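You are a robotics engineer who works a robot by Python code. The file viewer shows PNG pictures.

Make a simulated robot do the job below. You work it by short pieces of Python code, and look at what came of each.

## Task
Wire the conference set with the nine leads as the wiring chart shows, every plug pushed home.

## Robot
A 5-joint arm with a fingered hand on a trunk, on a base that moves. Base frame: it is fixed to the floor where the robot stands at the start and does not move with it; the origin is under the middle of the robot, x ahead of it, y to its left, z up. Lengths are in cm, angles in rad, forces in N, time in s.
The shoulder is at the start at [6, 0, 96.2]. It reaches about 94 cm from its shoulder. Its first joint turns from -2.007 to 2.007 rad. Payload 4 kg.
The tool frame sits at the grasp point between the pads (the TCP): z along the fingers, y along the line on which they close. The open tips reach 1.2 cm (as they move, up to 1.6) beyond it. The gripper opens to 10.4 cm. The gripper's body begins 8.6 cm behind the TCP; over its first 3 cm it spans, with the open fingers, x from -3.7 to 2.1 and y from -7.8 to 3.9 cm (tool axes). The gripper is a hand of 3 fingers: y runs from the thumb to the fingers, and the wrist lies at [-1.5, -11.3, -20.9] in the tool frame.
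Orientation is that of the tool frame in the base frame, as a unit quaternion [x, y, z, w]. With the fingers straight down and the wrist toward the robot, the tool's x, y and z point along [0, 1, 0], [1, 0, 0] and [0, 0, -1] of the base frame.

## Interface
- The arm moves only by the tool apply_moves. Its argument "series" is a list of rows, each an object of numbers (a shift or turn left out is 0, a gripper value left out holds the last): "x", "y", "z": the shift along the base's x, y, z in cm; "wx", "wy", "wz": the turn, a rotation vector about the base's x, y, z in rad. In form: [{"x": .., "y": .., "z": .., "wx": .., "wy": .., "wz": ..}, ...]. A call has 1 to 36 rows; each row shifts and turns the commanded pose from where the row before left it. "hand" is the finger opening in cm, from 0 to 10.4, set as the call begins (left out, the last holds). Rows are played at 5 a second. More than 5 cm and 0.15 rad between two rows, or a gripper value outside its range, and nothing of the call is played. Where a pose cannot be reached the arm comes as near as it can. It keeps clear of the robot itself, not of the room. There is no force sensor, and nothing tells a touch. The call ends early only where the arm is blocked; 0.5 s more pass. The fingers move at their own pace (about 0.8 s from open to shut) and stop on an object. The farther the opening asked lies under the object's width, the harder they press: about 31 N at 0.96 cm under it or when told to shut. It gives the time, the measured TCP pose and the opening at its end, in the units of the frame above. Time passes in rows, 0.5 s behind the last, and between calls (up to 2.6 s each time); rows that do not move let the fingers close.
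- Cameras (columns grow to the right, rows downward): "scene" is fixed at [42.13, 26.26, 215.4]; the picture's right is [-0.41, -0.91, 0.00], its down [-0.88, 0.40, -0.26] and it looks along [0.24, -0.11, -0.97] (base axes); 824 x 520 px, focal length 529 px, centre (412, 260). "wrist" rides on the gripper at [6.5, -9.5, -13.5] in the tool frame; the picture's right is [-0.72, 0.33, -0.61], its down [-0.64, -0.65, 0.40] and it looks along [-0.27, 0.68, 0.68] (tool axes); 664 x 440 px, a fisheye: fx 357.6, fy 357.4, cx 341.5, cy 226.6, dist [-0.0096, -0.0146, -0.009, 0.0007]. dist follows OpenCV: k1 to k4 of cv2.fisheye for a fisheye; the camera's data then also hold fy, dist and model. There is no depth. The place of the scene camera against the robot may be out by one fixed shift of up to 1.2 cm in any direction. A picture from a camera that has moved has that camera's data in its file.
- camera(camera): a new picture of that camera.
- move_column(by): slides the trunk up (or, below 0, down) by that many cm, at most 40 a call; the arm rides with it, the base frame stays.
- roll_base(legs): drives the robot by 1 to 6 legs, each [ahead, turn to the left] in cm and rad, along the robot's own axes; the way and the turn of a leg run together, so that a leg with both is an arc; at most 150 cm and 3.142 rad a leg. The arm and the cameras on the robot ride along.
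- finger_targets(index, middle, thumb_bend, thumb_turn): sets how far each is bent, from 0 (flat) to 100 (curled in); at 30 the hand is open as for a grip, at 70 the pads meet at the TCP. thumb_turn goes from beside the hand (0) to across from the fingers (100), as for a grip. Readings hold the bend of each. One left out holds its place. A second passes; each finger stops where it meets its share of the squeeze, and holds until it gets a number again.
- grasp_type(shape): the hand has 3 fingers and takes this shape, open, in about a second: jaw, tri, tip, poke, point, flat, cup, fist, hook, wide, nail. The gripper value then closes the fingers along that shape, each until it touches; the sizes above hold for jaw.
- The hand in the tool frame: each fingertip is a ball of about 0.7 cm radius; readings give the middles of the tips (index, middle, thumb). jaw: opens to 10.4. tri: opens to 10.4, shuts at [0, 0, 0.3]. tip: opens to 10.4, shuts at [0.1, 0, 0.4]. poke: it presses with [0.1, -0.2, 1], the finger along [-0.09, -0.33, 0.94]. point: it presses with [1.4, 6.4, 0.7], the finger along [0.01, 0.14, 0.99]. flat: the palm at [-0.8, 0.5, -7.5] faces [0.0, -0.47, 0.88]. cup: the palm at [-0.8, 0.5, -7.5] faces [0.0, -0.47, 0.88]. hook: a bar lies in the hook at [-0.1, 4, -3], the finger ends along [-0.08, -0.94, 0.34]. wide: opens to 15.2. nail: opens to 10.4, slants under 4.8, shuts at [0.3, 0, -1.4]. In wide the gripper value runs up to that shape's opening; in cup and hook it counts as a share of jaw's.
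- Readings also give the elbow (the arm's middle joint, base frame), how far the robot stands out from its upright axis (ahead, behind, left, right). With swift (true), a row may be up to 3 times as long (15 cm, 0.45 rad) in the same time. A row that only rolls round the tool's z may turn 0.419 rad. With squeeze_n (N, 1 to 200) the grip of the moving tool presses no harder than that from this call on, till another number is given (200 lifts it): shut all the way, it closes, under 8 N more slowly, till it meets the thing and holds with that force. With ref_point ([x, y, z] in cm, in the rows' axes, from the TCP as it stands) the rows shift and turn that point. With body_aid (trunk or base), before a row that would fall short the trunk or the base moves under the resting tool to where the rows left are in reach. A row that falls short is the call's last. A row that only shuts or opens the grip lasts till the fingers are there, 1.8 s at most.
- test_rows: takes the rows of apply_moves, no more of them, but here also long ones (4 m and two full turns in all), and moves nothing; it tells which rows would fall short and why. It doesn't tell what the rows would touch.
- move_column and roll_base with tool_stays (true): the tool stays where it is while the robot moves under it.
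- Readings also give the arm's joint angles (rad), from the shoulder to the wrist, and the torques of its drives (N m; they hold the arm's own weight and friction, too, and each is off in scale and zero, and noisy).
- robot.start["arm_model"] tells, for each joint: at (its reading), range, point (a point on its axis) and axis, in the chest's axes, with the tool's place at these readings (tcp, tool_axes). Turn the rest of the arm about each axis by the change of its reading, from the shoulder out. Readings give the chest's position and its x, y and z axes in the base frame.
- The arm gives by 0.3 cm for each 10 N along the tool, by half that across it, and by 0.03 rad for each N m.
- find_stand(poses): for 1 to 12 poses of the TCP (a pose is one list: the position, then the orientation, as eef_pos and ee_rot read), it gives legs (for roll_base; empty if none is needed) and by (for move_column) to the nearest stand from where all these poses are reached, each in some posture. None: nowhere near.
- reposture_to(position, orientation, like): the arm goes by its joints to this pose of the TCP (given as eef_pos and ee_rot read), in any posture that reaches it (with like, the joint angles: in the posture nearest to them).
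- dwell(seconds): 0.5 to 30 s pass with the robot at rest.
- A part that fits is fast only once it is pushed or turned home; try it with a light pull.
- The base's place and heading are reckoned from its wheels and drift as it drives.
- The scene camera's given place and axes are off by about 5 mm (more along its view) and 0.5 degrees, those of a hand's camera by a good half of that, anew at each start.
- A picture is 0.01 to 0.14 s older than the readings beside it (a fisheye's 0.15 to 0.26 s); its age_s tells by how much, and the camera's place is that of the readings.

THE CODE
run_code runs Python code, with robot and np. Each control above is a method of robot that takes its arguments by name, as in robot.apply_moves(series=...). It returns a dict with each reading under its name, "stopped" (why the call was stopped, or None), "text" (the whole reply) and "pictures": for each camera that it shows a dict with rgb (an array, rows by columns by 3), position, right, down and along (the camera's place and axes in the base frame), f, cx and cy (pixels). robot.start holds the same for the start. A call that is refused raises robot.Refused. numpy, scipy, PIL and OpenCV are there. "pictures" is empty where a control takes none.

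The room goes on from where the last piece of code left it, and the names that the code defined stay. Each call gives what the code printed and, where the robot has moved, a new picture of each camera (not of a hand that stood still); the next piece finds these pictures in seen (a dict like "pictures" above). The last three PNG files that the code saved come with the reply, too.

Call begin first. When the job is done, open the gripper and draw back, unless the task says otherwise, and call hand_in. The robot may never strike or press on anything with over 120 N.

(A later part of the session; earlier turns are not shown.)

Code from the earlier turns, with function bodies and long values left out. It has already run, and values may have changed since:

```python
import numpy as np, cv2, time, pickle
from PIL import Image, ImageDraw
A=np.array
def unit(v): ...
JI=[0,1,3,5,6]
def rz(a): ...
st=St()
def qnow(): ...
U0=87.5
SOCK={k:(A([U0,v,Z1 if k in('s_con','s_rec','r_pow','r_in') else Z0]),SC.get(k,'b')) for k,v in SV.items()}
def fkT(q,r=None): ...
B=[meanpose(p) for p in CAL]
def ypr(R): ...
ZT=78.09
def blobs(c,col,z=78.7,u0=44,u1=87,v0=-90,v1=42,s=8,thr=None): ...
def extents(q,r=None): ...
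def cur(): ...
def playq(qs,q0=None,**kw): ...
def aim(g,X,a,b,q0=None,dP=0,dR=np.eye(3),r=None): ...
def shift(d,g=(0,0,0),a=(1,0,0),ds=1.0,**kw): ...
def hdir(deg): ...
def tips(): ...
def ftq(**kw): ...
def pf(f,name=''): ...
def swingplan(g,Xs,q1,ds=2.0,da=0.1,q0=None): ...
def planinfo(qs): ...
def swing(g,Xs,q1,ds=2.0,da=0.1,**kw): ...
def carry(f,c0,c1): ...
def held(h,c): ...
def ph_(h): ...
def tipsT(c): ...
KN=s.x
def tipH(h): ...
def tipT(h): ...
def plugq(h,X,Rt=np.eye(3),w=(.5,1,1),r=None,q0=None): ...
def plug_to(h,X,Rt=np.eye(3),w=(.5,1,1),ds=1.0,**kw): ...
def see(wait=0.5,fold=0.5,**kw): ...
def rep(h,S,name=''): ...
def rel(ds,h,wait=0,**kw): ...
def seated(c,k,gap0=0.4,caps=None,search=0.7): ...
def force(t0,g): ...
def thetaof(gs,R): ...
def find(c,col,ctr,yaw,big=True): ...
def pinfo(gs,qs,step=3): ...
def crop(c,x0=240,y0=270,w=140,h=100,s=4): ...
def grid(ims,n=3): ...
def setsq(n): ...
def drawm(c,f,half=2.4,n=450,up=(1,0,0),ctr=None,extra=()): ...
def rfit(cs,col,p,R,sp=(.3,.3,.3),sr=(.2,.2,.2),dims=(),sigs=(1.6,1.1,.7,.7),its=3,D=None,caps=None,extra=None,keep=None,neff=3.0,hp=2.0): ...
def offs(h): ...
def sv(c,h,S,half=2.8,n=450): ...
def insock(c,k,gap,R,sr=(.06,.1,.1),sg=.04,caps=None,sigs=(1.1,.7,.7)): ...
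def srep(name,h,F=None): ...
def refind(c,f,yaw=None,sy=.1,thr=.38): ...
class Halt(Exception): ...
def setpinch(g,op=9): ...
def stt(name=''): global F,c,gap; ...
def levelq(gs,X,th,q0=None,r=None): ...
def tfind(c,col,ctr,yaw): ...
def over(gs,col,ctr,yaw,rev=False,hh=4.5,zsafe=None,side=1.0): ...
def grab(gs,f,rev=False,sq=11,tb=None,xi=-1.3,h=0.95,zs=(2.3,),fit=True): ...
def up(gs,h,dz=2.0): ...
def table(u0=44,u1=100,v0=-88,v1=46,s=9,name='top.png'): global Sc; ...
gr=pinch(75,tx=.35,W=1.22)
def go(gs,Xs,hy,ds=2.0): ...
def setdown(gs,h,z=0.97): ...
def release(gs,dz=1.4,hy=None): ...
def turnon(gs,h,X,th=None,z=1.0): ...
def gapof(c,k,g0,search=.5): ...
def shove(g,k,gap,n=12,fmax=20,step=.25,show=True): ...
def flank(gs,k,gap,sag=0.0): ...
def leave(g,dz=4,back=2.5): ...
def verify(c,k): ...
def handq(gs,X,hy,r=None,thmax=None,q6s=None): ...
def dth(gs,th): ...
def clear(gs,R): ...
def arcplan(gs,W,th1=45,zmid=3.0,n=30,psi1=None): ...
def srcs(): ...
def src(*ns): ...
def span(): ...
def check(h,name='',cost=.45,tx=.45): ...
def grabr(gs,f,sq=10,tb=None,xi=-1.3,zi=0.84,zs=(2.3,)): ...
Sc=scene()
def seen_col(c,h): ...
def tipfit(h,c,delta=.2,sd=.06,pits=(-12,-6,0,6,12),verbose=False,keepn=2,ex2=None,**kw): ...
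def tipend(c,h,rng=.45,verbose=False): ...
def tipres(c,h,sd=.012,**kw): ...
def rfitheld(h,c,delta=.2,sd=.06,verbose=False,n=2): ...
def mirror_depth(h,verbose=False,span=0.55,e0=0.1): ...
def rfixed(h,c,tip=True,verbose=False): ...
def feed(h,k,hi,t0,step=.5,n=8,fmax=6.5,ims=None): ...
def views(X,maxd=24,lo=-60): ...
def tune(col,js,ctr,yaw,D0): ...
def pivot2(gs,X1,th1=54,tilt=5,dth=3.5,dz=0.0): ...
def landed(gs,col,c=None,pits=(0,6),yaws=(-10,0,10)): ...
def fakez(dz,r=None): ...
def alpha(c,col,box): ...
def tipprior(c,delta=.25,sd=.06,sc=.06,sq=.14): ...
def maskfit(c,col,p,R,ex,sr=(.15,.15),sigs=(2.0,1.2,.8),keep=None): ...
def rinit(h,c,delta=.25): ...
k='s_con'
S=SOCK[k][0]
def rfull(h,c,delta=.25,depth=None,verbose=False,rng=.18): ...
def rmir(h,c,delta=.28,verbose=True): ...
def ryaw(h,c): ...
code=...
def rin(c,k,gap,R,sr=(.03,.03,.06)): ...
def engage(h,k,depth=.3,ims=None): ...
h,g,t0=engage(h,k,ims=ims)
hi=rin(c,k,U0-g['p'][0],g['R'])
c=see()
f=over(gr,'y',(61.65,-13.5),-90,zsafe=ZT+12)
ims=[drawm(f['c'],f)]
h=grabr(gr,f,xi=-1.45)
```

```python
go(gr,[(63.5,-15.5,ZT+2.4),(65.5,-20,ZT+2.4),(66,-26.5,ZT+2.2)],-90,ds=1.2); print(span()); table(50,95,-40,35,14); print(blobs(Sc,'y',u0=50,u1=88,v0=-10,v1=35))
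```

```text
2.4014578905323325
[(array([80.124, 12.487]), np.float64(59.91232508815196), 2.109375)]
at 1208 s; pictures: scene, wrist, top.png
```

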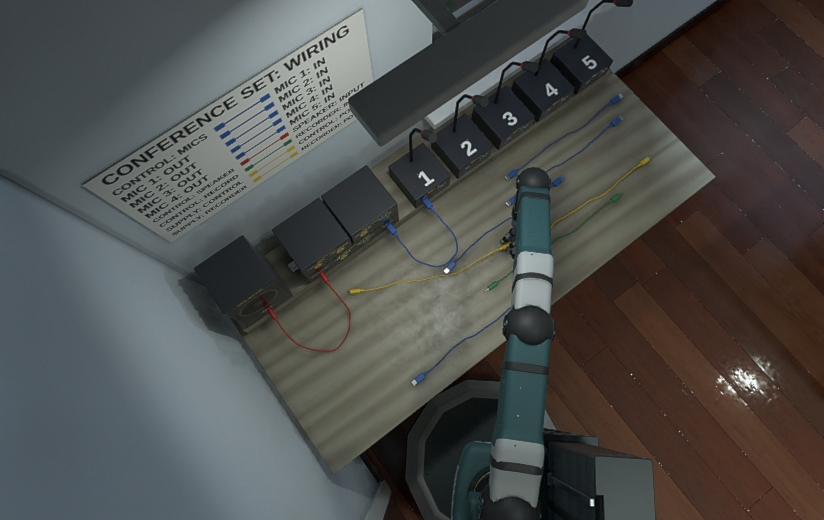

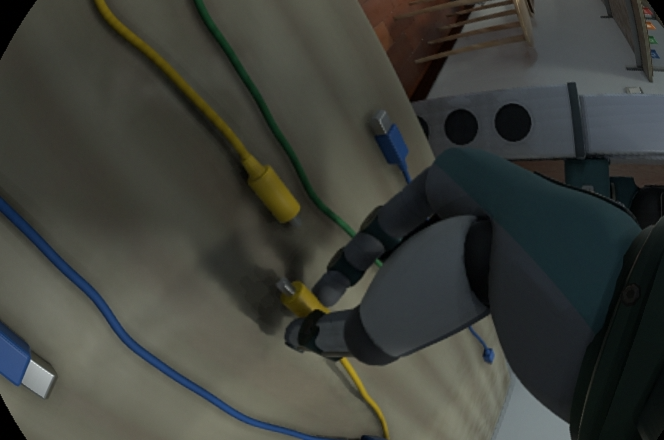

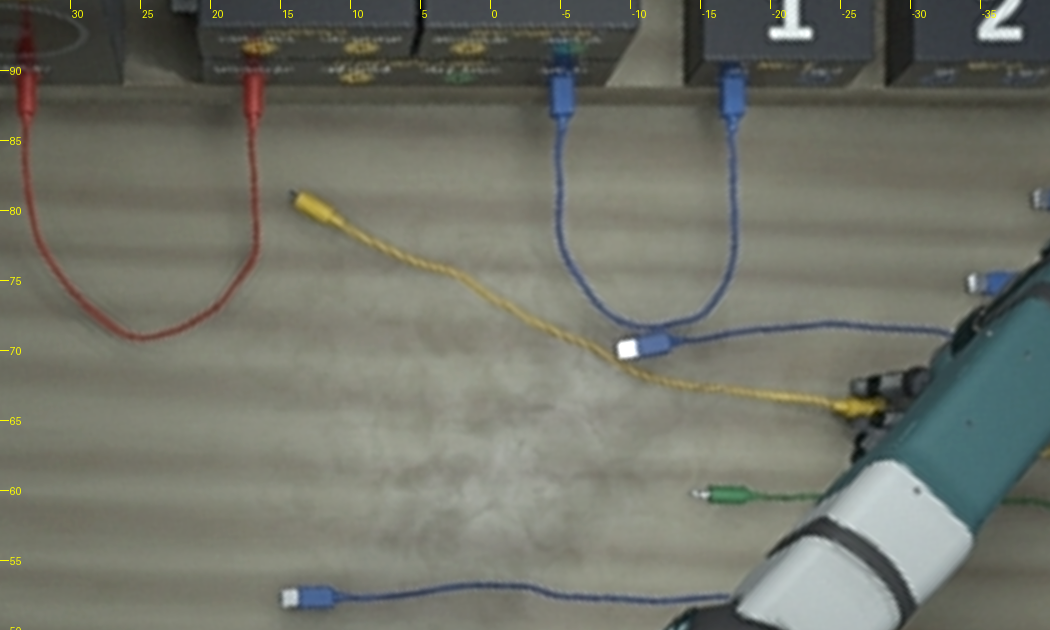

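```python
go(gr,[(67.1,-32.5,ZT+2.2)],-90,ds=1.2); print(setdown(gr,h,z=.9)); release(gr); shift([0,0,6],g=gr['g'],a=gr['y'],ds=2)
table(50,95,-40,35,14); B=blobs(Sc,'y',u0=50,u1=88,v0=-10,v1=35); print(B)
f=over(gr,'y',B[0][0],B[0][1],zsafe=ZT+14); print(extents(qnow())); drawm(f['c'],f).save('a.png')
```

```text
Traceback (most recent call last):
  File "code218", line 1, in <module>
    go(gr,[(67.1,-32.5,ZT+2.2)],-90,ds=1.2); print(setdown(gr,h,z=.9)); release(gr); shift([0,0,6],g=gr['g'],a=gr['y'],ds=2)
    ~~^^^^^^^^^^^^^^^^^^^^^^^^^^^^^^^^^^^^^
  File "code160", line 2, in go
    q1,e,th,y2=handq(gs,A(Xs[-1],float),hy); qs=swingplan(gs['g'],[A(x,float) for x in Xs],q1,ds=ds); E=A([extents(x) for x in qs])
                                                ~~~~~~~~~^^^^^^^^^^^^^^^^^^^^^^^^^^^^^^^^^^^^^^^^^^^
RuntimeError: unreachable step 4/6 err 0.26 q [1.697 1.514 0.    0.215 0.    1.89  2.181]
at 1208 s; pictures: none, as the robot has not moved
```

```python
go(gr,[(66.9,-32.2,ZT+2.2)],-104,ds=1.2); print(qnow()[JI]); print(setdown(gr,h,z=.9)); release(gr); shift([-2,2,6],g=gr['g'],a=gr['y'],ds=2)
table(50,95,-40,35,14); B=blobs(Sc,'y',u0=50,u1=88,v0=-10,v1=35); print(B)
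f=over(gr,'y',B[0][0],B[0][1],zsafe=ZT+10); print(extents(qnow())); drawm(f['c'],f).save('a.png')
```

```text
Traceback (most recent call last):
  File "code219", line 1, in <module>
    go(gr,[(66.9,-32.2,ZT+2.2)],-104,ds=1.2); print(qnow()[JI]); print(setdown(gr,h,z=.9)); release(gr); shift([-2,2,6],g=gr['g'],a=gr['y'],ds=2)
    ~~^^^^^^^^^^^^^^^^^^^^^^^^^^^^^^^^^^^^^^
  File "code160", line 2, in go
    q1,e,th,y2=handq(gs,A(Xs[-1],float),hy); qs=swingplan(gs['g'],[A(x,float) for x in Xs],q1,ds=ds); E=A([extents(x) for x in qs])
                                                ~~~~~~~~~^^^^^^^^^^^^^^^^^^^^^^^^^^^^^^^^^^^^^^^^^^^
RuntimeError: unreachable step 4/5 err 0.24 q [1.692 1.511 0.    0.215 0.    1.889 2.34 ]
at 1208 s; pictures: none, as the robot has not moved
```

```python
print(qnow()[JI],thetaof(gr,cur()[1]))
X=A([66.9,-32.2,ZT+2.2])
for hy in (-90,-104,-110,-115):
    q,e,th,y2=handq(gr,X,hy); print(hy,q[JI],round(e,3),round(th,1),y2)
for th in (-10,0,10):
    q,e=aim(gr['g'],X,dth(gr,th),hdir(-92),qnow()); print('free roll',th,q[JI],round(e,3),np.degrees(np.arcsin((fkT(q)[1]@gr['y'])[2])))
```

```text
[1.649 1.33  0.588 1.796 2.321] -24.408396821353694
-90 [1.712 1.514 0.215 1.875 2.106] 3.056 -22.3 -78
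-104 [1.7   1.511 0.215 1.881 2.344] 1.415 -19.1 -92
-110 [1.694 1.509 0.215 1.877 2.454] 0.856 -17.0 -98
-115 [1.668 1.401 0.42  1.746 2.794] 0.001 -9.1 -115
free roll -10 [1.704 1.13  0.944 1.292 2.334] 0.001 -13.927771142890503
free roll 0 [1.699 0.964 1.29  0.887 2.394] 0.001 -22.68457400121297
free roll 10 [1.693 0.87  1.542 0.502 2.481] 0.001 -32.272310478356104
at 1208 s; pictures: none, as the robot has not moved
```

```python
q1,e=aim(gr['g'],X,dth(gr,-10),hdir(-100),qnow()); swing(gr['g'],[X],q1,ds=1.2); z=clear(gr,cur()[1]); print(qnow()[JI],z); print(setdown(gr,h,z=z+.08)); release(gr); shift([-2,2,6],g=gr['g'],a=gr['y'],ds=2)
table(50,95,-40,35,14); B=blobs(Sc,'y',u0=50,u1=88,v0=-10,v1=35); print(B)
f=over(gr,'y',B[0][0],B[0][1],zsafe=ZT+10); print(extents(qnow())); drawm(f['c'],f).save('a.png')
```

```text
[1.693 1.169 0.867 1.381 2.491] 1.0513287438605612
[ 0.761  0.167 -1.759]
[(array([77.065,  7.732]), np.float64(57.21008842571857), 2.0625)]
over: q [1.064 0.698 1.759 0.256 0.458] lean 9.5 mismatch 0.0
 front [78.564  9.089 78.695] ypr [57.4  0.  -0. ] n 1514 cost 0.36 sd [0.012 0.011 0.002] [0.  0.2 0.5]
(np.float64(80.5845494615078), np.float64(84.31352000769621), np.float64(14.578802102617463))
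at 1228 s; pictures: scene, wrist, top.png, a.png
```

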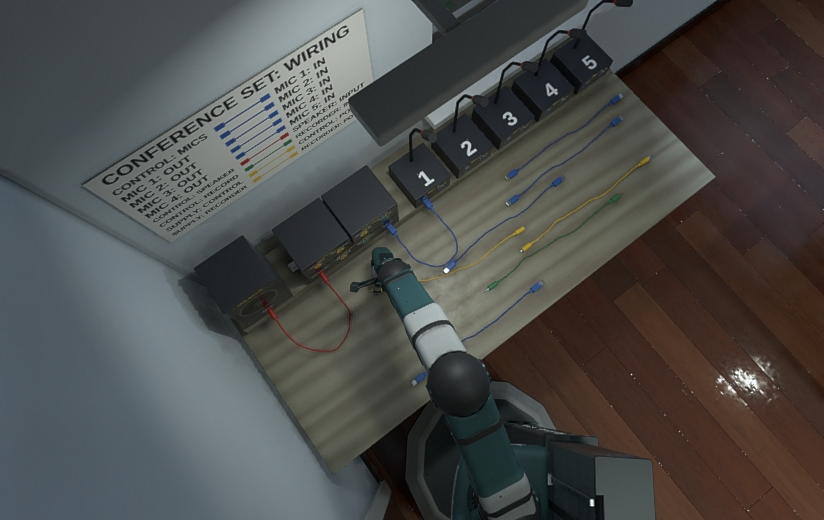

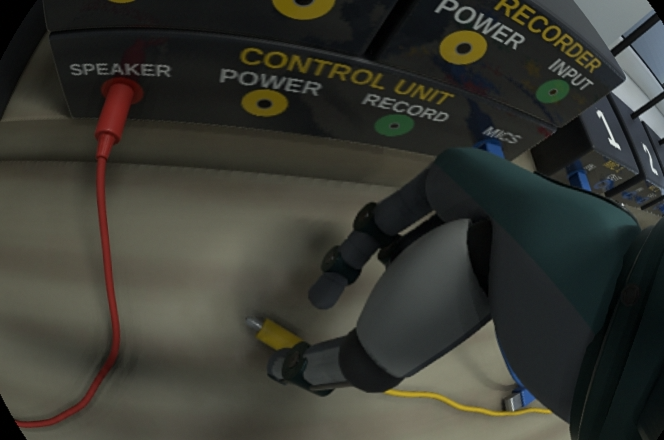

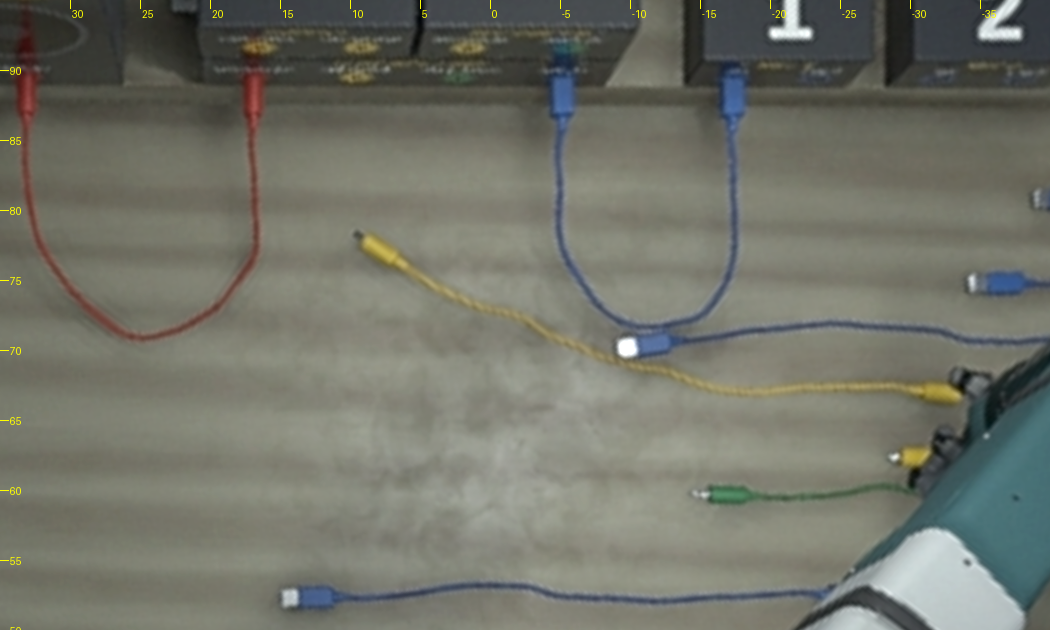

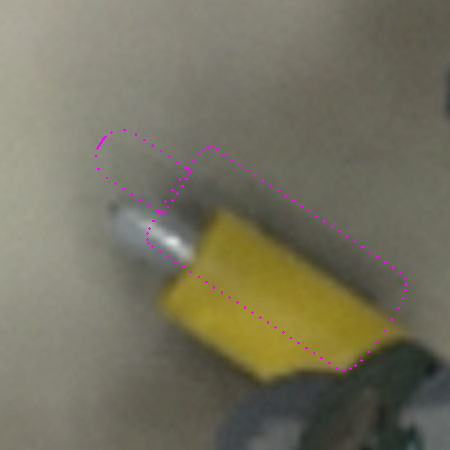

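```python
code='''
if '_refind0' not in globals(): _refind0,_tfind0=refind,tfind
def mtable(c,col,p,yaw,sigs=(2.,1.),sy=.2):
    p=A(p,float).copy(); p[2]=ZT+.61; ex=lambda p_,R_:[(p_[2]-ZT-.61)/.003,R_[2,0]/.003]
    g=maskfit(c,col,p,rz(np.radians(yaw)),ex,sr=(.1,sy),sigs=sigs); R=rz(np.radians(ypr(g['R'])[0]))
    g2=rfit([c],col,g['p'],R,sp=(.1,.1,.002),sr=(.004,.004,.05),sigs=(.8,.7))
    if np.linalg.norm(g2['p']-g['p'])<.15: g=g2
    else: print('   silhouette only',np.round(g2['p']-g['p'],2),'mask cost %.1f'%g['med']); g['R']=R; g['med']=min(g['med']/5,1.)
    held(g,c); g['yaw']=ypr(g['R'])[0]; g['ctr']=g['p']-g['R'][:,0]*1.3; return g
def refind(c,f,yaw=None,sy=.1,thr=.38):
    if f['col']=='b': return _refind0(c,f,yaw,sy,thr)
    return mtable(c,f['col'],f['p'],f['yaw'] if yaw is None else yaw,sy=sy)
def tfind(c,col,ctr,yaw):
    if col=='b': return _refind0(c,find(c,col,ctr,yaw))
    g=mtable(c,col,np.r_[A(ctr,float)[:2],0]+hdir(yaw)*1.3,yaw,sigs=(6.,3.5,2.),sy=.15); return mtable(c,col,g['p'],g['yaw'])
def reseat(gs,sq=10,zi=.80,op=2.0):
    """with the plug lying on the table: loosen, bring the tips right down, and pinch again"""
    setsq(200); ftq(thumb_bend=gs['tb']-op); c=see(); t0=tq(); I0=tips()[0]
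    for j in range(3):
        kn=(c['P']+c['R']@KN)[2]-ZT; dz=max(zi-(tipsT(c)[0,2]-ZT),.93-kn)
        if dz>-.04: break
        shift([0,0,max(dz,-.35)],g=gs['g'],a=gs['y'],ds=.2); c=see(); F=force(t0,gs['g']); print('  heights',np.round(tipsT(c)[[0,2],2]-ZT,2),'knuckle %.2f'%((c['P']+c['R']@KN)[2]-ZT),'F',np.round(F,1),tips()[0])
        if F[2]<-3.5: break
    setsq(sq); ftq(thumb_bend=gs['tb']+12); c=see(.6); print('  reseated: heights',np.round(tipsT(c)[[0,2],2]-ZT,2),'span %.2f'%span(),tips()[2]); return c
def rland(gs,col,c,delta=.2):
    """round plug lying about level in the pinch"""
    y=c['R']@gs['y']; yw=np.degrees(np.arctan2(y[1],y[0]))+90; G=tipsT(c)[[0,2]].mean(0); p=G+hdir(yw)*1.5-A([0,0,delta]); tp=tipprior(c,delta,sd=.08,sc=.12,sq=.2)
    g=maskfit(c,col,p,rz(np.radians(yw)),lambda p_,R_:tp(p_,R_)+[(R_[2,0]-.03)/.03],sr=(.1,.2),sigs=(3.,1.6,.8)); g['tx']=gs['tx']; g=ryaw(g,c); ph_(g); return g
'''
open('lib71.py','w').write(code); exec(code)
c=f['c']; f=tfind(c,'y',B[0][0],B[0][1]); pf(f); drawm(c,f).save('a.png')
```

```text
front [77.874  8.986 78.7  ] ypr [57.8 -0.1  0. ] n 1351 cost 0.45 sd [0.006 0.007 0.002] [0.  0.2 0.4]
at 1228 s; pictures: a.png
```

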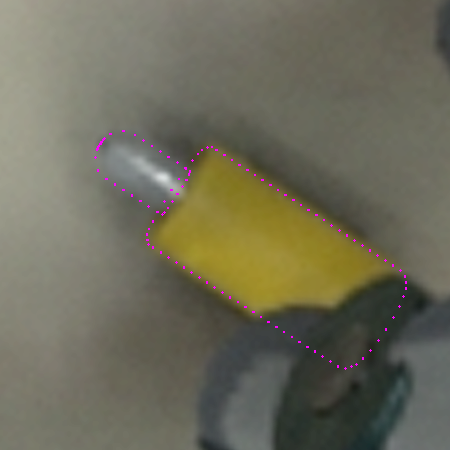

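```python
exec(open('lib59.py').read().replace("if f['med']>.6 or T[0,2]>.9","if f['med']>.8 or T[0,2]>.9").replace("    h=search(c,col,f['p'],f['R'],yaws=(0,wrap(y2-hy)) if abs(wrap(y2-hy))>3 else (0,),dys=(-.2,0,.2),depth=.04,sr=(.04,.04,.12)); h['tx']=gs['tx']; ph_(h); return h","    return rland(gs,col,c)")); exec(open('lib60.py').read())
h=grabr(gr,f,xi=-1.4,zi=.8); ims=[drawm(h['c'],h)]; check(h,'grab',cost=.8)
qs=pivot2(gr,(79,9.5),th1=46,tilt=1,dz=-.05); pinfo(gr,qs,5); playq(qs); c=see(); print(np.round(tipsT(c)[[0,2],2]-ZT,2),span()); h=rland(gr,'y',c,.3); ims.append(drawm(c,h))
c=reseat(gr); h=rland(gr,'y',c); ims.append(drawm(c,h)); grid(ims,3).save('a.png')
```

```text
down: yaw 57.5 mismatch 0.0 lean 9.2 I,T [[-1.28, -1.64, 0.56], [-1.46, 2.29, 0.86]] cost 0.33
  index height 0.82 F [-0.7  0.2  0.6] [ 0.57 -0.29 -0.4 ]
  closed: heights [0.99 0.86] span 2.47 F [ 1.7  0.4 -5.4]
  held: tip [ 2.874 -1.465  0.465] axis [0.987 0.037 0.153] theta 9.0 side 22.3 ypr [56.3  1.   0. ] cost 0.28 I,M,T [[-1.52, -1.17, 0.09], [-3.73, -2.28, 5.07], [-1.79, 1.28, -0.03]]
  th 10.8 tilt 0.2 yaw 55.3 knuckle z 2.56 [1.058 0.753 1.801 0.15  0.501]
  th 25.9 tilt 0.0 yaw 32.8 knuckle z 2.04 [ 1.061  0.738  1.95  -0.137  0.947]
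  th 42.6 tilt 0.7 yaw 22.2 knuckle z 1.46 [ 1.046  0.793  2.067 -0.546  1.205]
  th 46.0 tilt 1.0 yaw 21.0 knuckle z 1.36 [ 1.043  0.814  2.079 -0.631  1.239]
[1.05 0.79] 2.500259986481406
  held: tip [ 2.158 -1.26   1.935] axis [0.709 0.023 0.705] theta 40.8 side 27.9 ypr [28.   3.  -0.1] cost 0.50 I,M,T [[-1.74, -1.07, 0.24], [-6.59, -1.33, 3.01], [-1.32, 1.38, -0.03]]
  reseated: heights [0.95 0.76] span 2.72 [ 0.24 -2.95  0.5 ]
  held: tip [ 2.309 -2.274  2.355] axis [ 0.652 -0.251  0.716] theta 32.1 side 37.8 ypr [44.1  3.1 -0.5] cost 0.44 I,M,T [[-2.65, -1.11, 0.21], [-7.3, -0.07, 3.05], [-1.56, 1.38, -0.01]]
at 1247 s; pictures: scene, wrist, a.png
```

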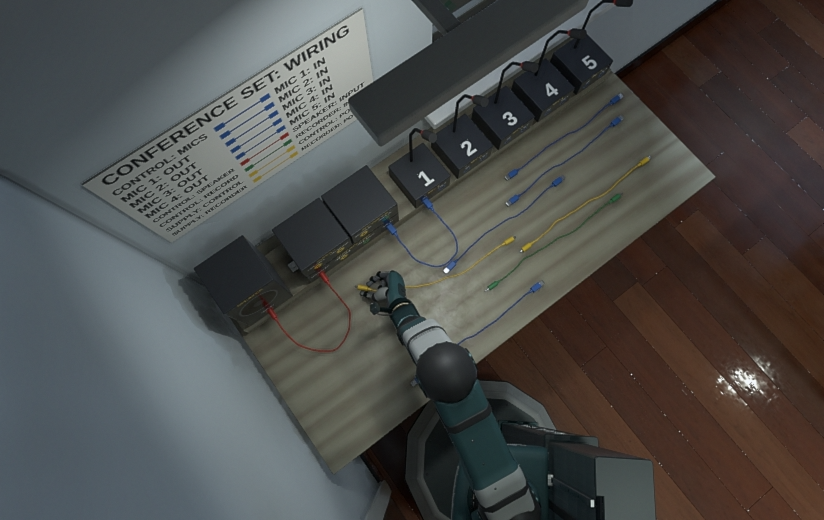

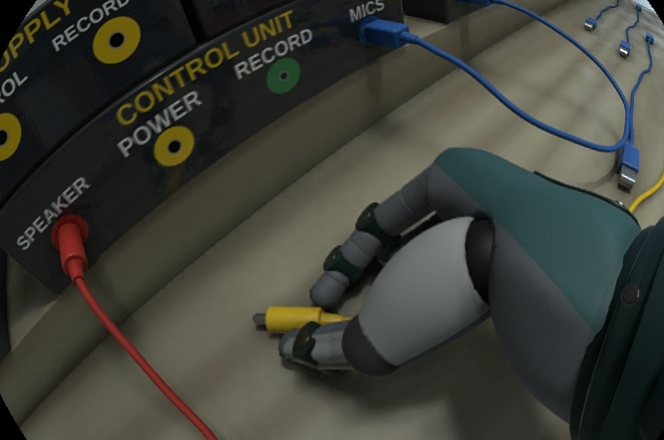

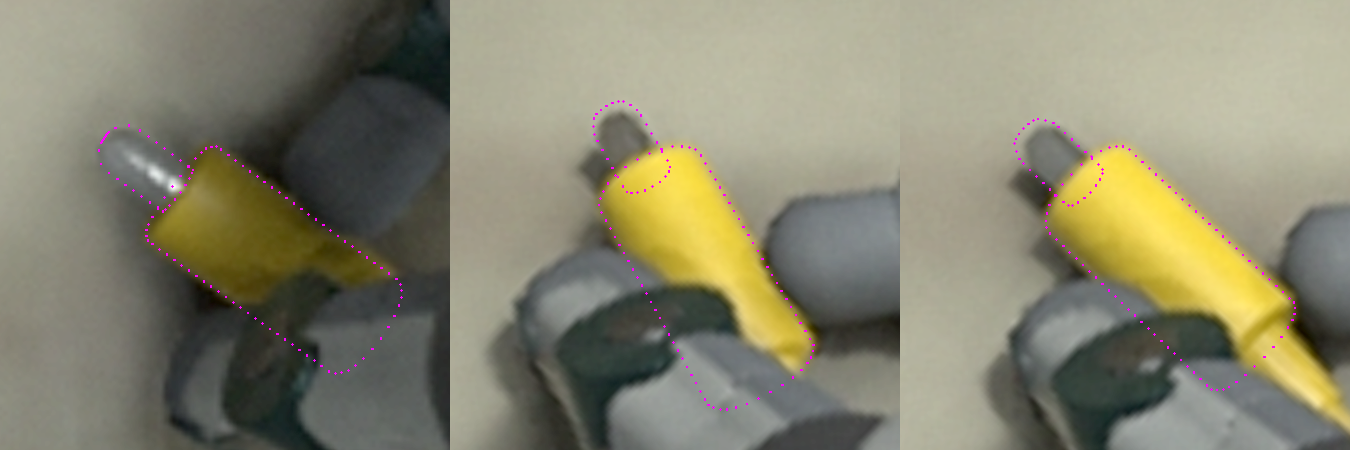

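```python
G=h['p']-h['R'][:,0]*1.3; release(gr,dz=2.2); c=see(); f=tfind(c,'y',G,46); pf(f); ims=[drawm(c,f)]
h=grabr(gr,f,xi=-1.35,zi=.84,zs=(3,2.2)); ims.append(drawm(h['c'],h)); check(h,'grab',cost=.8)
G=cur()[0]+cur()[1]@gr['g']; t0=tq(); qs=pivot2(gr,G[:2]+[.8,.4],th1=45,tilt=-1.5,dz=-.17,dth=2.5); pinfo(gr,qs,4); playq(qs); c=see(); print(np.round(tipsT(c)[[0,2],2]-ZT,2),span(),tips()[[0,2]],force(t0,gr['g'])); h=rland(gr,'y',c,.25); ims.append(drawm(c,h))
grid(ims,3).save('a.png')
```

```text
front [80.785 11.353 78.7  ] ypr [42.9 -0.   0. ] n 1064 cost 0.83 sd [0.006 0.006 0.002] [0.  0.2 0.3]
Traceback (most recent call last):
  File "code224", line 2, in <module>
    h=grabr(gr,f,xi=-1.35,zi=.84,zs=(3,2.2)); ims.append(drawm(h['c'],h)); check(h,'grab',cost=.8)
Halt: grab pose [1.021 0.733 0.    1.805 0.    0.09  0.786]
at 1253 s; pictures: scene, wrist
```

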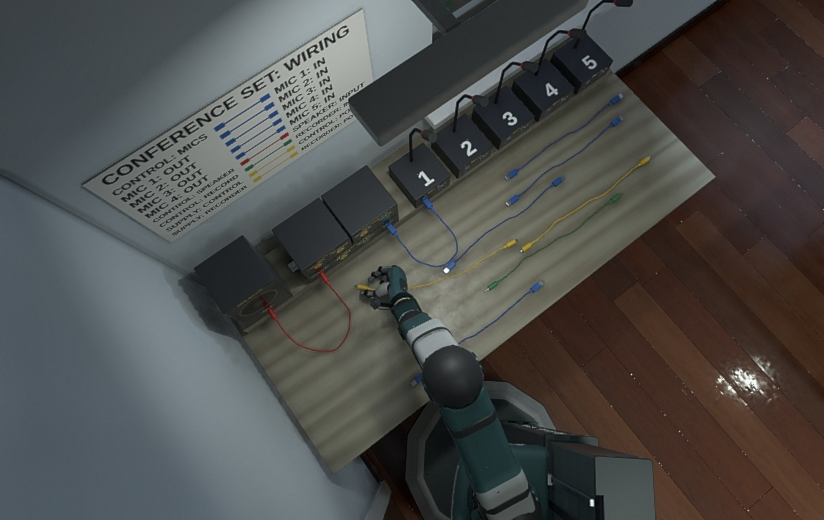

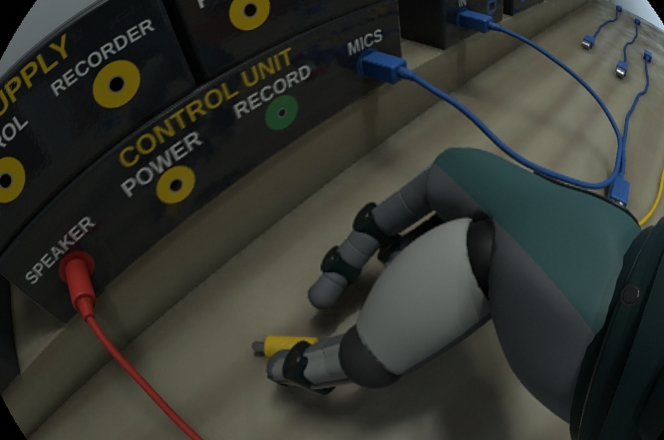

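```python
X=np.r_[f['ctr'][:2],ZT+3.2]+hdir(f['yaw']-90)*.8; q1,e,th,y2=handq(gr,X,f['yaw']); print(th,extents(q1))
if extents(q1)[1]>86: raise Halt('near')
swing(gr['g'],[X],q1); c=see(); f=tfind(c,'y',f['ctr'],f['yaw']); pf(f); ims=[drawm(c,f)]
h=grabr(gr,f,xi=-1.35,zi=.84); ims.append(drawm(h['c'],h)); check(h,'grab',cost=.8)
G=cur()[0]+cur()[1]@gr['g']; t0=tq(); qs=pivot2(gr,G[:2]+[.6,.3],th1=45,tilt=-1.5,dz=-.17,dth=2.5); pinfo(gr,qs,4); playq(qs); c=see(); print(np.round(tipsT(c)[[0,2],2]-ZT,2),span(),tips()[[0,2]],force(t0,gr['g'])); h=rland(gr,'y',c,.25); ims.append(drawm(c,h))
grid(ims,3).save('a.png')
```

```text
19.13779281847325 (np.float64(78.88916122669197), np.float64(85.01985963551395), np.float64(15.749566644769066))
 front [80.753 11.347 78.7  ] ypr [43.9  0.   0. ] n 1183 cost 0.50 sd [0.006 0.007 0.002] [0.  0.2 0.3]
down: yaw 43.7 mismatch 0.0 lean 18.7 I,T [[-1.27, -1.54, 0.47], [-1.32, 2.27, 0.77]] cost 0.32
  index height 0.84 F [-0.7  0.1  0.3] [ 0.54 -0.43 -0.3 ]
  closed: heights [1.06 0.91] span 2.52 F [ 0.6  0.1 -3.3]
  held: tip [ 2.601 -1.371  0.785] axis [0.959 0.056 0.276] theta 15.9 side 21.7 ypr [42.1  3.2  0.1] cost 0.41 I,M,T [[-1.3, -1.19, 0.19], [-4.19, -2.27, 4.8], [-1.44, 1.32, 0.04]]
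  th 21.0 tilt -0.2 yaw 40.6 knuckle z 2.08 [1.02  0.775 1.824 0.012 0.834]
  th 30.6 tilt 0.0 yaw 30.7 knuckle z 1.68 [ 1.021  0.775  1.927 -0.213  1.04 ]
  th 40.2 tilt -0.9 yaw 23.4 knuckle z 1.20 [ 1.02   0.803  2.004 -0.449  1.212]
  th 45.0 tilt -1.5 yaw 20.7 knuckle z 0.93 [ 1.018  0.829  2.032 -0.572  1.286]
[1.08 0.8 ] 2.489035957956413 [[ 0.66 -0.5  -0.39]
 [ 0.4  -2.79  0.55]] [-2.166 -0.469 -2.901]
  held: tip [ 1.861 -1.427  1.885] axis [0.662 0.014 0.749] theta 43.1 side 27.3 ypr [28.8 -0.3  0. ] cost 0.53 I,M,T [[-1.54, -1.07, 0.37], [-6.56, -1.46, 2.64], [-1.04, 1.35, 0.1]]
at 1267 s; pictures: scene, wrist, a.png
```

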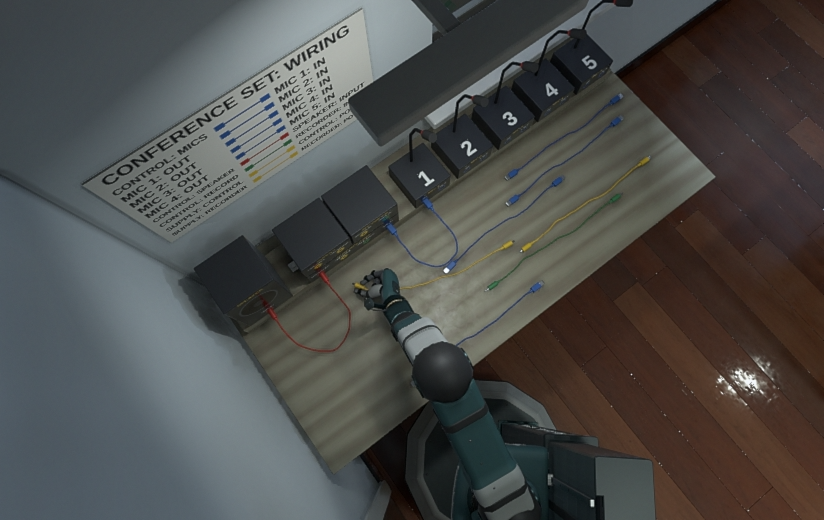

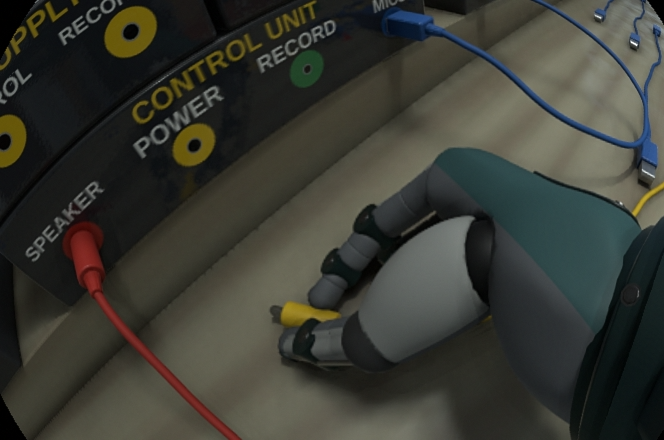

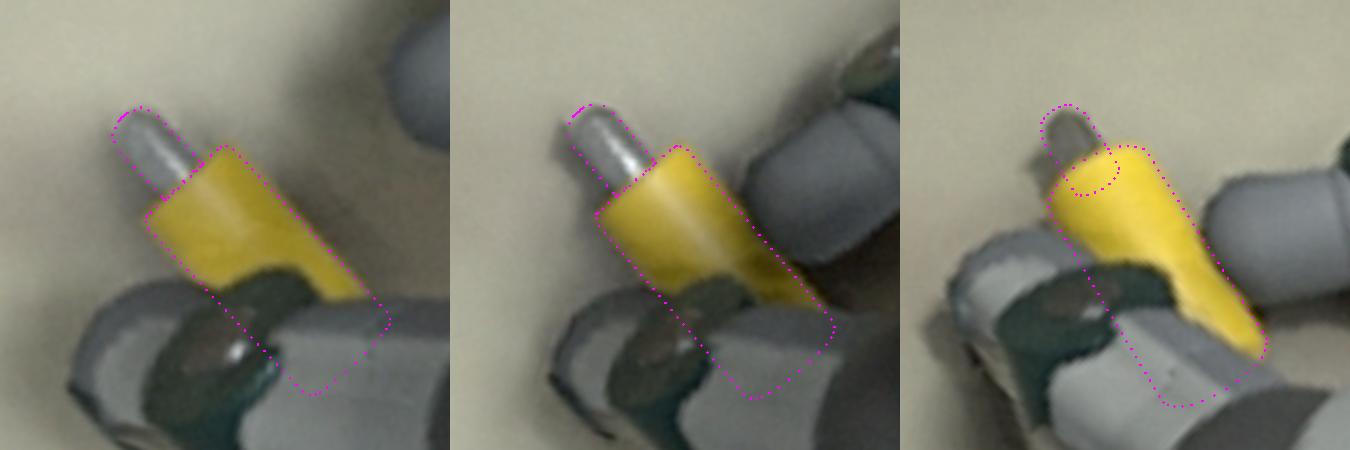

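```python
for j in range(-45,0):
    cc=st.log[j]; T=A(cc['r']['fingertips']); s_=np.linalg.norm(T[0]-T[2])
    if s_<3: print(j,'span %.2f'%s_,cc['r']['bend'],cc['r']['grip_width'],T[0],T[2],np.round(tipsT(cc)[[0,2],2]-ZT,2),'th %.0f'%thetaof(gr,cc['R']))
grid([crop(st.log[-2],250,260,130,120,5),crop(st.log[-1],250,260,130,120,5),crop([x for x in st.log if abs(x['r']['time_s']-1183)<1.5][-1],250,260,130,120,5)],3).save('a.png')
```

```text
-45 span 1.84 [76.0, 100.0, 69.0, 100.0] 0.32 [ 0.64 -0.65 -0.65] [ 0.   -2.01  0.41] [7.65 7.63] th 46
-44 span 1.82 [77.0, 100.0, 69.0, 100.0] 0.37 [ 0.46 -0.82 -0.66] [-0.15 -2.15  0.42] [7.61 7.59] th 46
-36 span 2.12 [74.0, 100.0, 68.0, 100.0] 0.75 [ 0.36 -0.17 -0.23] [ 0.19 -2.14  0.53] [0.94 0.72] th -15
-35 span 2.25 [74.0, 100.0, 68.0, 99.0] 0.69 [ 0.38 -0.07 -0.29] [ 0.31 -2.19  0.47] [1.99 1.77] th -15
-34 span 2.11 [74.0, 100.0, 68.0, 99.0] 0.68 [ 0.38 -0.07 -0.29] [ 0.27 -2.02  0.52] [2.02 1.72] th 5
-33 span 2.11 [74.0, 100.0, 68.0, 99.0] 0.68 [ 0.38 -0.07 -0.29] [ 0.27 -2.02  0.52] [3.09 2.79] th 5
-32 span 2.12 [74.0, 100.0, 68.0, 99.0] 0.66 [ 0.38 -0.07 -0.29] [ 0.36 -2.04  0.48] [3.03 2.79] th 5
-31 span 2.25 [74.0, 100.0, 68.0, 98.0] 0.61 [ 0.38 -0.07 -0.29] [ 0.54 -2.18  0.46] [1.08 0.97] th 54
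-30 span 1.95 [74.0, 100.0, 67.0, 99.0] 0.54 [ 0.28 -0.14 -0.22] [ 0.48 -1.95  0.48] [2.39 2.31] th 54
-29 span 2.11 [74.0, 100.0, 67.0, 99.0] 0.53 [ 0.33  0.04 -0.19] [ 0.48 -1.95  0.48] [13.53 14.25] th 50
-28 span 2.11 [74.0, 100.0, 67.0, 99.0] 0.56 [ 0.33  0.04 -0.19] [ 0.48 -1.95  0.48] [12.08 12.85] th 34
-27 span 2.11 [74.0, 100.0, 67.0, 99.0] 0.56 [ 0.33  0.04 -0.19] [ 0.48 -1.95  0.48] [12.03 12.85] th 41
-26 span 2.01 [74.0, 100.0, 67.0, 99.0] 0.56 [ 0.33  0.04 -0.19] [ 0.47 -1.88  0.4 ] [13.43 14.34] th 45
-25 span 2.01 [74.0, 100.0, 67.0, 99.0] 0.56 [ 0.33  0.04 -0.19] [ 0.47 -1.88  0.4 ] [13.42 14.37] th 45
-24 span 2.01 [74.0, 100.0, 67.0, 99.0] 0.56 [ 0.33  0.04 -0.19] [ 0.47 -1.88  0.4 ] [13.49 14.45] th 45
-23 span 1.32 [75.0, 100.0, 66.0, 100.0] 0.0 [ 0.41 -0.32 -0.33] [ 0.19 -1.41  0.38] [13.77 13.94] th 45
-17 span 2.33 [74.0, 100.0, 68.0, 100.0] 0.84 [ 0.38 -0.22 -0.2 ] [ 0.11 -2.42  0.53] [0.8  0.71] th -17
-16 span 2.24 [74.0, 100.0, 69.0, 98.0] 0.78 [ 0.5  -0.18 -0.2 ] [ 0.4  -2.31  0.49] [1.48 1.73] th -10
-11 span 2.47 [75.0, 100.0, 68.0, 100.0] 0.96 [ 0.45 -0.45 -0.3 ] [ 0.16 -2.8   0.4 ] [0.99 0.86] th 9
-10 span 2.50 [75.0, 100.0, 61.0, 99.0] 0.93 [ 0.55 -0.32 -0.29] [ 0.36 -2.66  0.57] [1.05 0.79] th 46
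-8 span 2.72 [75.0, 100.0, 58.0, 99.0] 1.25 [ 0.45 -0.36 -0.31] [ 0.24 -2.95  0.5 ] [0.95 0.76] th 46
-2 span 2.52 [75.0, 100.0, 68.0, 99.0] 1.08 [ 0.52 -0.4  -0.32] [ 0.29 -2.79  0.44] [1.06 0.91] th 18
-1 span 2.49 [75.0, 100.0, 60.0, 99.0] 0.97 [ 0.66 -0.5  -0.39] [ 0.4  -2.79  0.55] [1.08 0.8 ] th 45
at 1267 s; pictures: a.png
```

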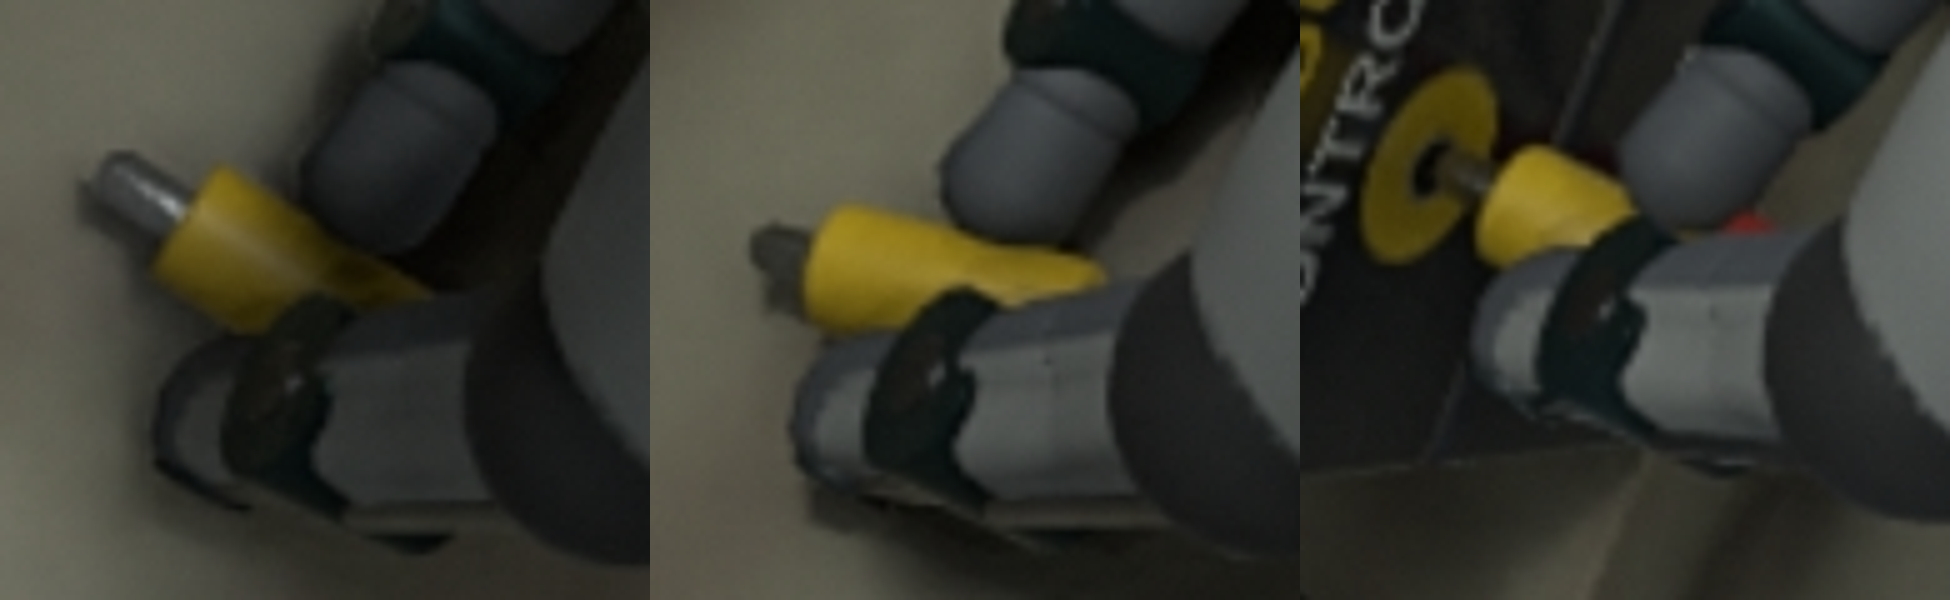

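```python
def gw(name=''): print(name,'width',st.r['grip_width'],'bend',st.r['bend'],tips()[0],tips()[2],'span %.2f'%span())
shift([0,0,.6],g=gr['g'],a=gr['y'],ds=.2); c=see(); gw('lifted'); ims=[crop(c,250,260,130,120,4)]
for tb in (63,66):
    ftq(thumb_bend=tb); c=see(); gw(tb); ims.append(crop(c,250,260,130,120,4))
grid(ims,3).save('a.png'); h=rland(gr,'y',c,.25)
```

```text
lifted width 0.96 bend [75.0, 100.0, 61.0, 99.0] [ 0.43 -0.43 -0.27] [ 0.39 -2.7   0.5 ] span 2.40
63 width 0.82 bend [73.0, 100.0, 62.0, 100.0] [ 0.54  0.2  -0.09] [ 0.24 -1.95  0.26] span 2.20
66 width 0.69 bend [73.0, 100.0, 69.0, 100.0] [ 0.65  0.07 -0.03] [ 0.32 -1.98  0.57] span 2.16
  held: tip [ 1.883 -0.962  2.095] axis [ 0.659 -0.062  0.749] theta 40.5 side 30.3 ypr [33.1  0.3  0.1] cost 0.51 I,M,T [[-1.52, -0.97, 0.27], [-6.74, -0.45, 2.98], [-1.16, 1.16, 0.09]]
at 1272 s; pictures: scene, wrist, a.png
```

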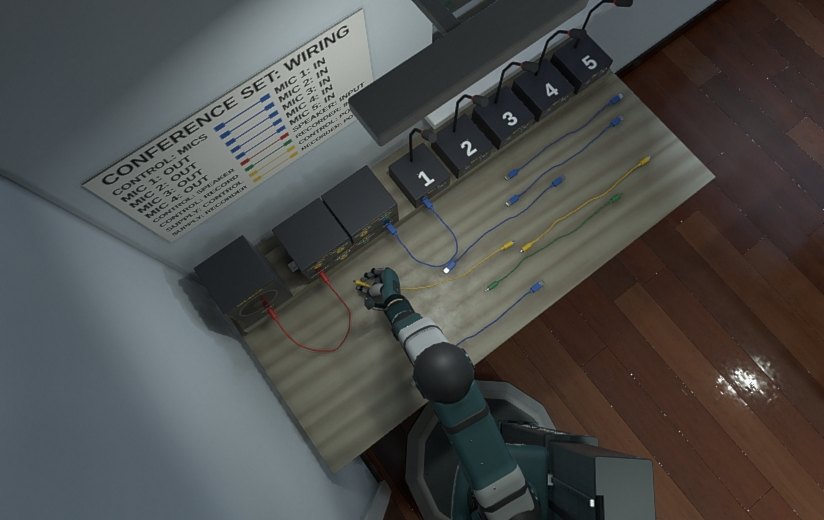

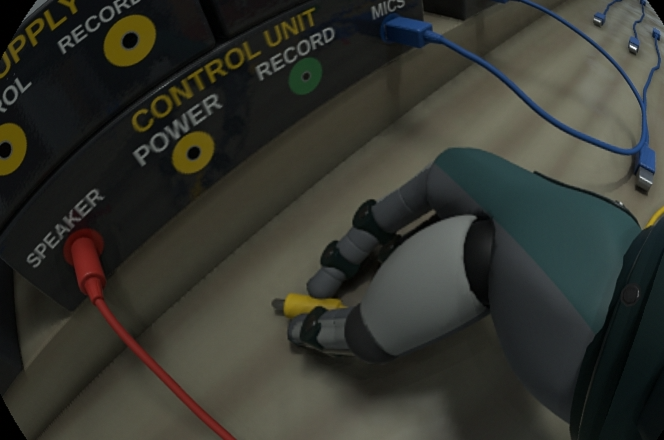

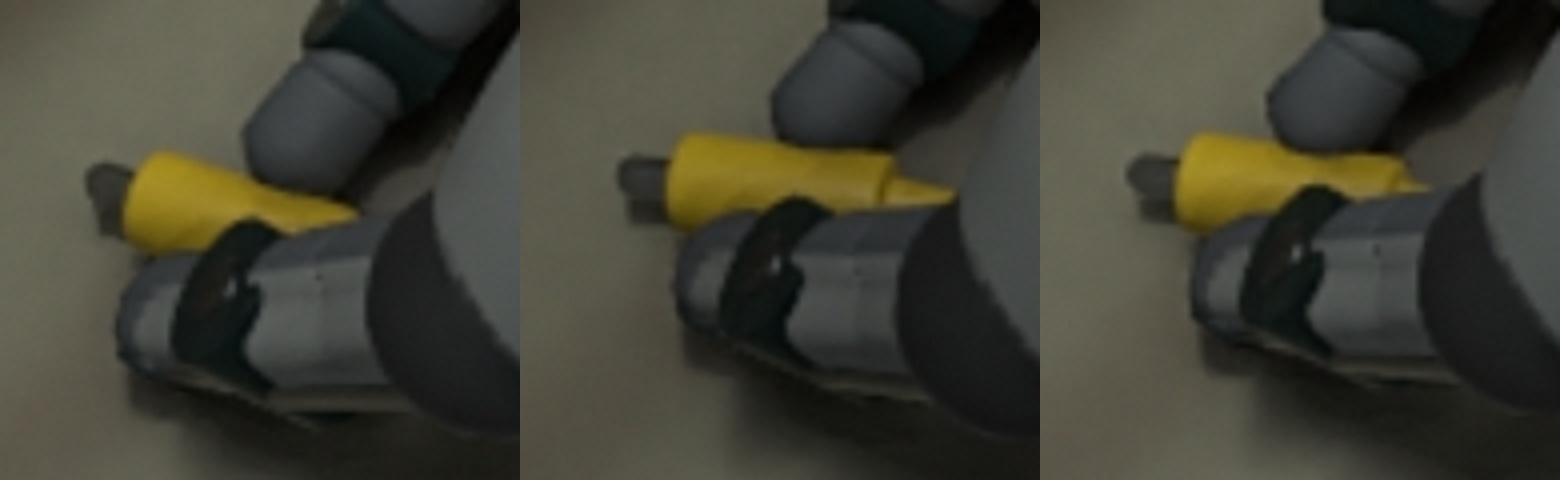

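```python
code='''
def rtrack(h,c,delta=None):
    """round plug that may have turned a little in the pinch"""
    g=maskfit(c,h['col'],*carry(h,h['c'],c),tipprior(c,h.get('delta',.3) if delta is None else delta,sd=.05,sc=.12,sq=.2),sr=(.06,.1),sigs=(1.6,.8)); g['tx']=h.get('tx',0); g=ryaw(g,c); g['delta']=h.get('delta',.3); return g
def deltaof(h):
    T=tipsT(h['c'])[[0,2]]; y=unit(T[0]-T[1]); return float((T.mean(0)-h['p'])@unit(np.cross(y,h['R'][:,0])))
def tomirror(h,X,via,ds=1.2):
    q1,e,yp=plugq(h,X-[1.4,0,0],q0=qnow()); qs=swingplan(tipH(h),[A(v,float) for v in via]+[X-[1.4,0,0]],q1,ds=ds); print('q',q1[JI],'roll %.0f'%yp[2],planinfo(qs))
    if e>.05: raise Halt('pose')
    playq(qs); c=see(); gw('up')
    if span()<1.8: raise Halt('lost')
    h=rtrack(h,c); ph_(h); tipend(c,h,.2,True); plug_to(h,X,ds=.5); c=see(); h=rtrack(h,c); g=rmir(h,c,delta=.33); g2=ryaw(g,c); g2['con']=g['con']; ph_(g2); print('delta %.2f'%deltaof(g2),'tip-X',np.round(tipT(g2)-X,2)); gw(); return g2
'''
open('lib72.py','w').write(code); exec(code)
tipend(c,h,.2,True); cT=c
X0=tipT(h); h=tomirror(h,S+[-.8,-3.2,-1.3],[X0+[0,0,3],[83.5,13,88]]); c=h['c']
grid([drawm(c,h,half=3.5,n=500,ctr=tipT(h)+[1,0,0]),drawm(c,h,half=1.6,n=500),drawm(st.log[-2],ryaw(h,st.log[-2]),half=1.6,n=500)],3).save('a.png')
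```

```text
tip end -0.023 contrast 79 view angle 65
q [0.93  0.531 1.968 0.046 2.145] roll 35 rows 11 zmin 77.4 umax 83.6 vmax 17.0
up width 0.66 bend [73.0, 100.0, 69.0, 100.0] [ 0.68  0.28 -0.04] [ 0.23 -1.93  0.51] span 2.32
  held: tip [ 1.953 -1.161  1.99 ] axis [ 0.709 -0.19   0.679] theta 31.0 side 33.9 ypr [ 1.5  8.6 35.1] cost 0.53 I,M,T [[-1.61, -1.07, 0.37], [-6.39, 0.19, 3.66], [-1.13, 1.19, 0.13]]
   tip end +0.145 contrast 14 view angle 73
   mirror e -0.04 contrast 57 text -1 at z 93.94 [ 4 14 26 35 43 52 62 72 75 61 41 28 19 10  3  0 -2 -1 -1 -1 -1]
   mirror e -0.00 contrast 56 text 0 at z 93.95 [ 2 10 22 32 40 49 59 69 76 68 47 32 22 13  5  4  4  4  4  4  4]
  held: tip [ 1.901 -1.112  1.988] axis [ 0.683 -0.152  0.714] theta 34.8 side 33.0 ypr [ 0.5 -3.4 36.7] cost 0.51 I,M,T [[-1.54, -1.11, 0.28], [-6.52, 0.01, 3.32], [-1.12, 1.16, 0.07]]
delta 0.18 tip-X [ 0.01  0.04 -0.1 ]
 width 0.66 bend [73.0, 100.0, 69.0, 100.0] [ 0.68  0.28 -0.04] [ 0.23 -1.93  0.51] span 2.32
at 1277 s; pictures: scene, wrist, a.png
```

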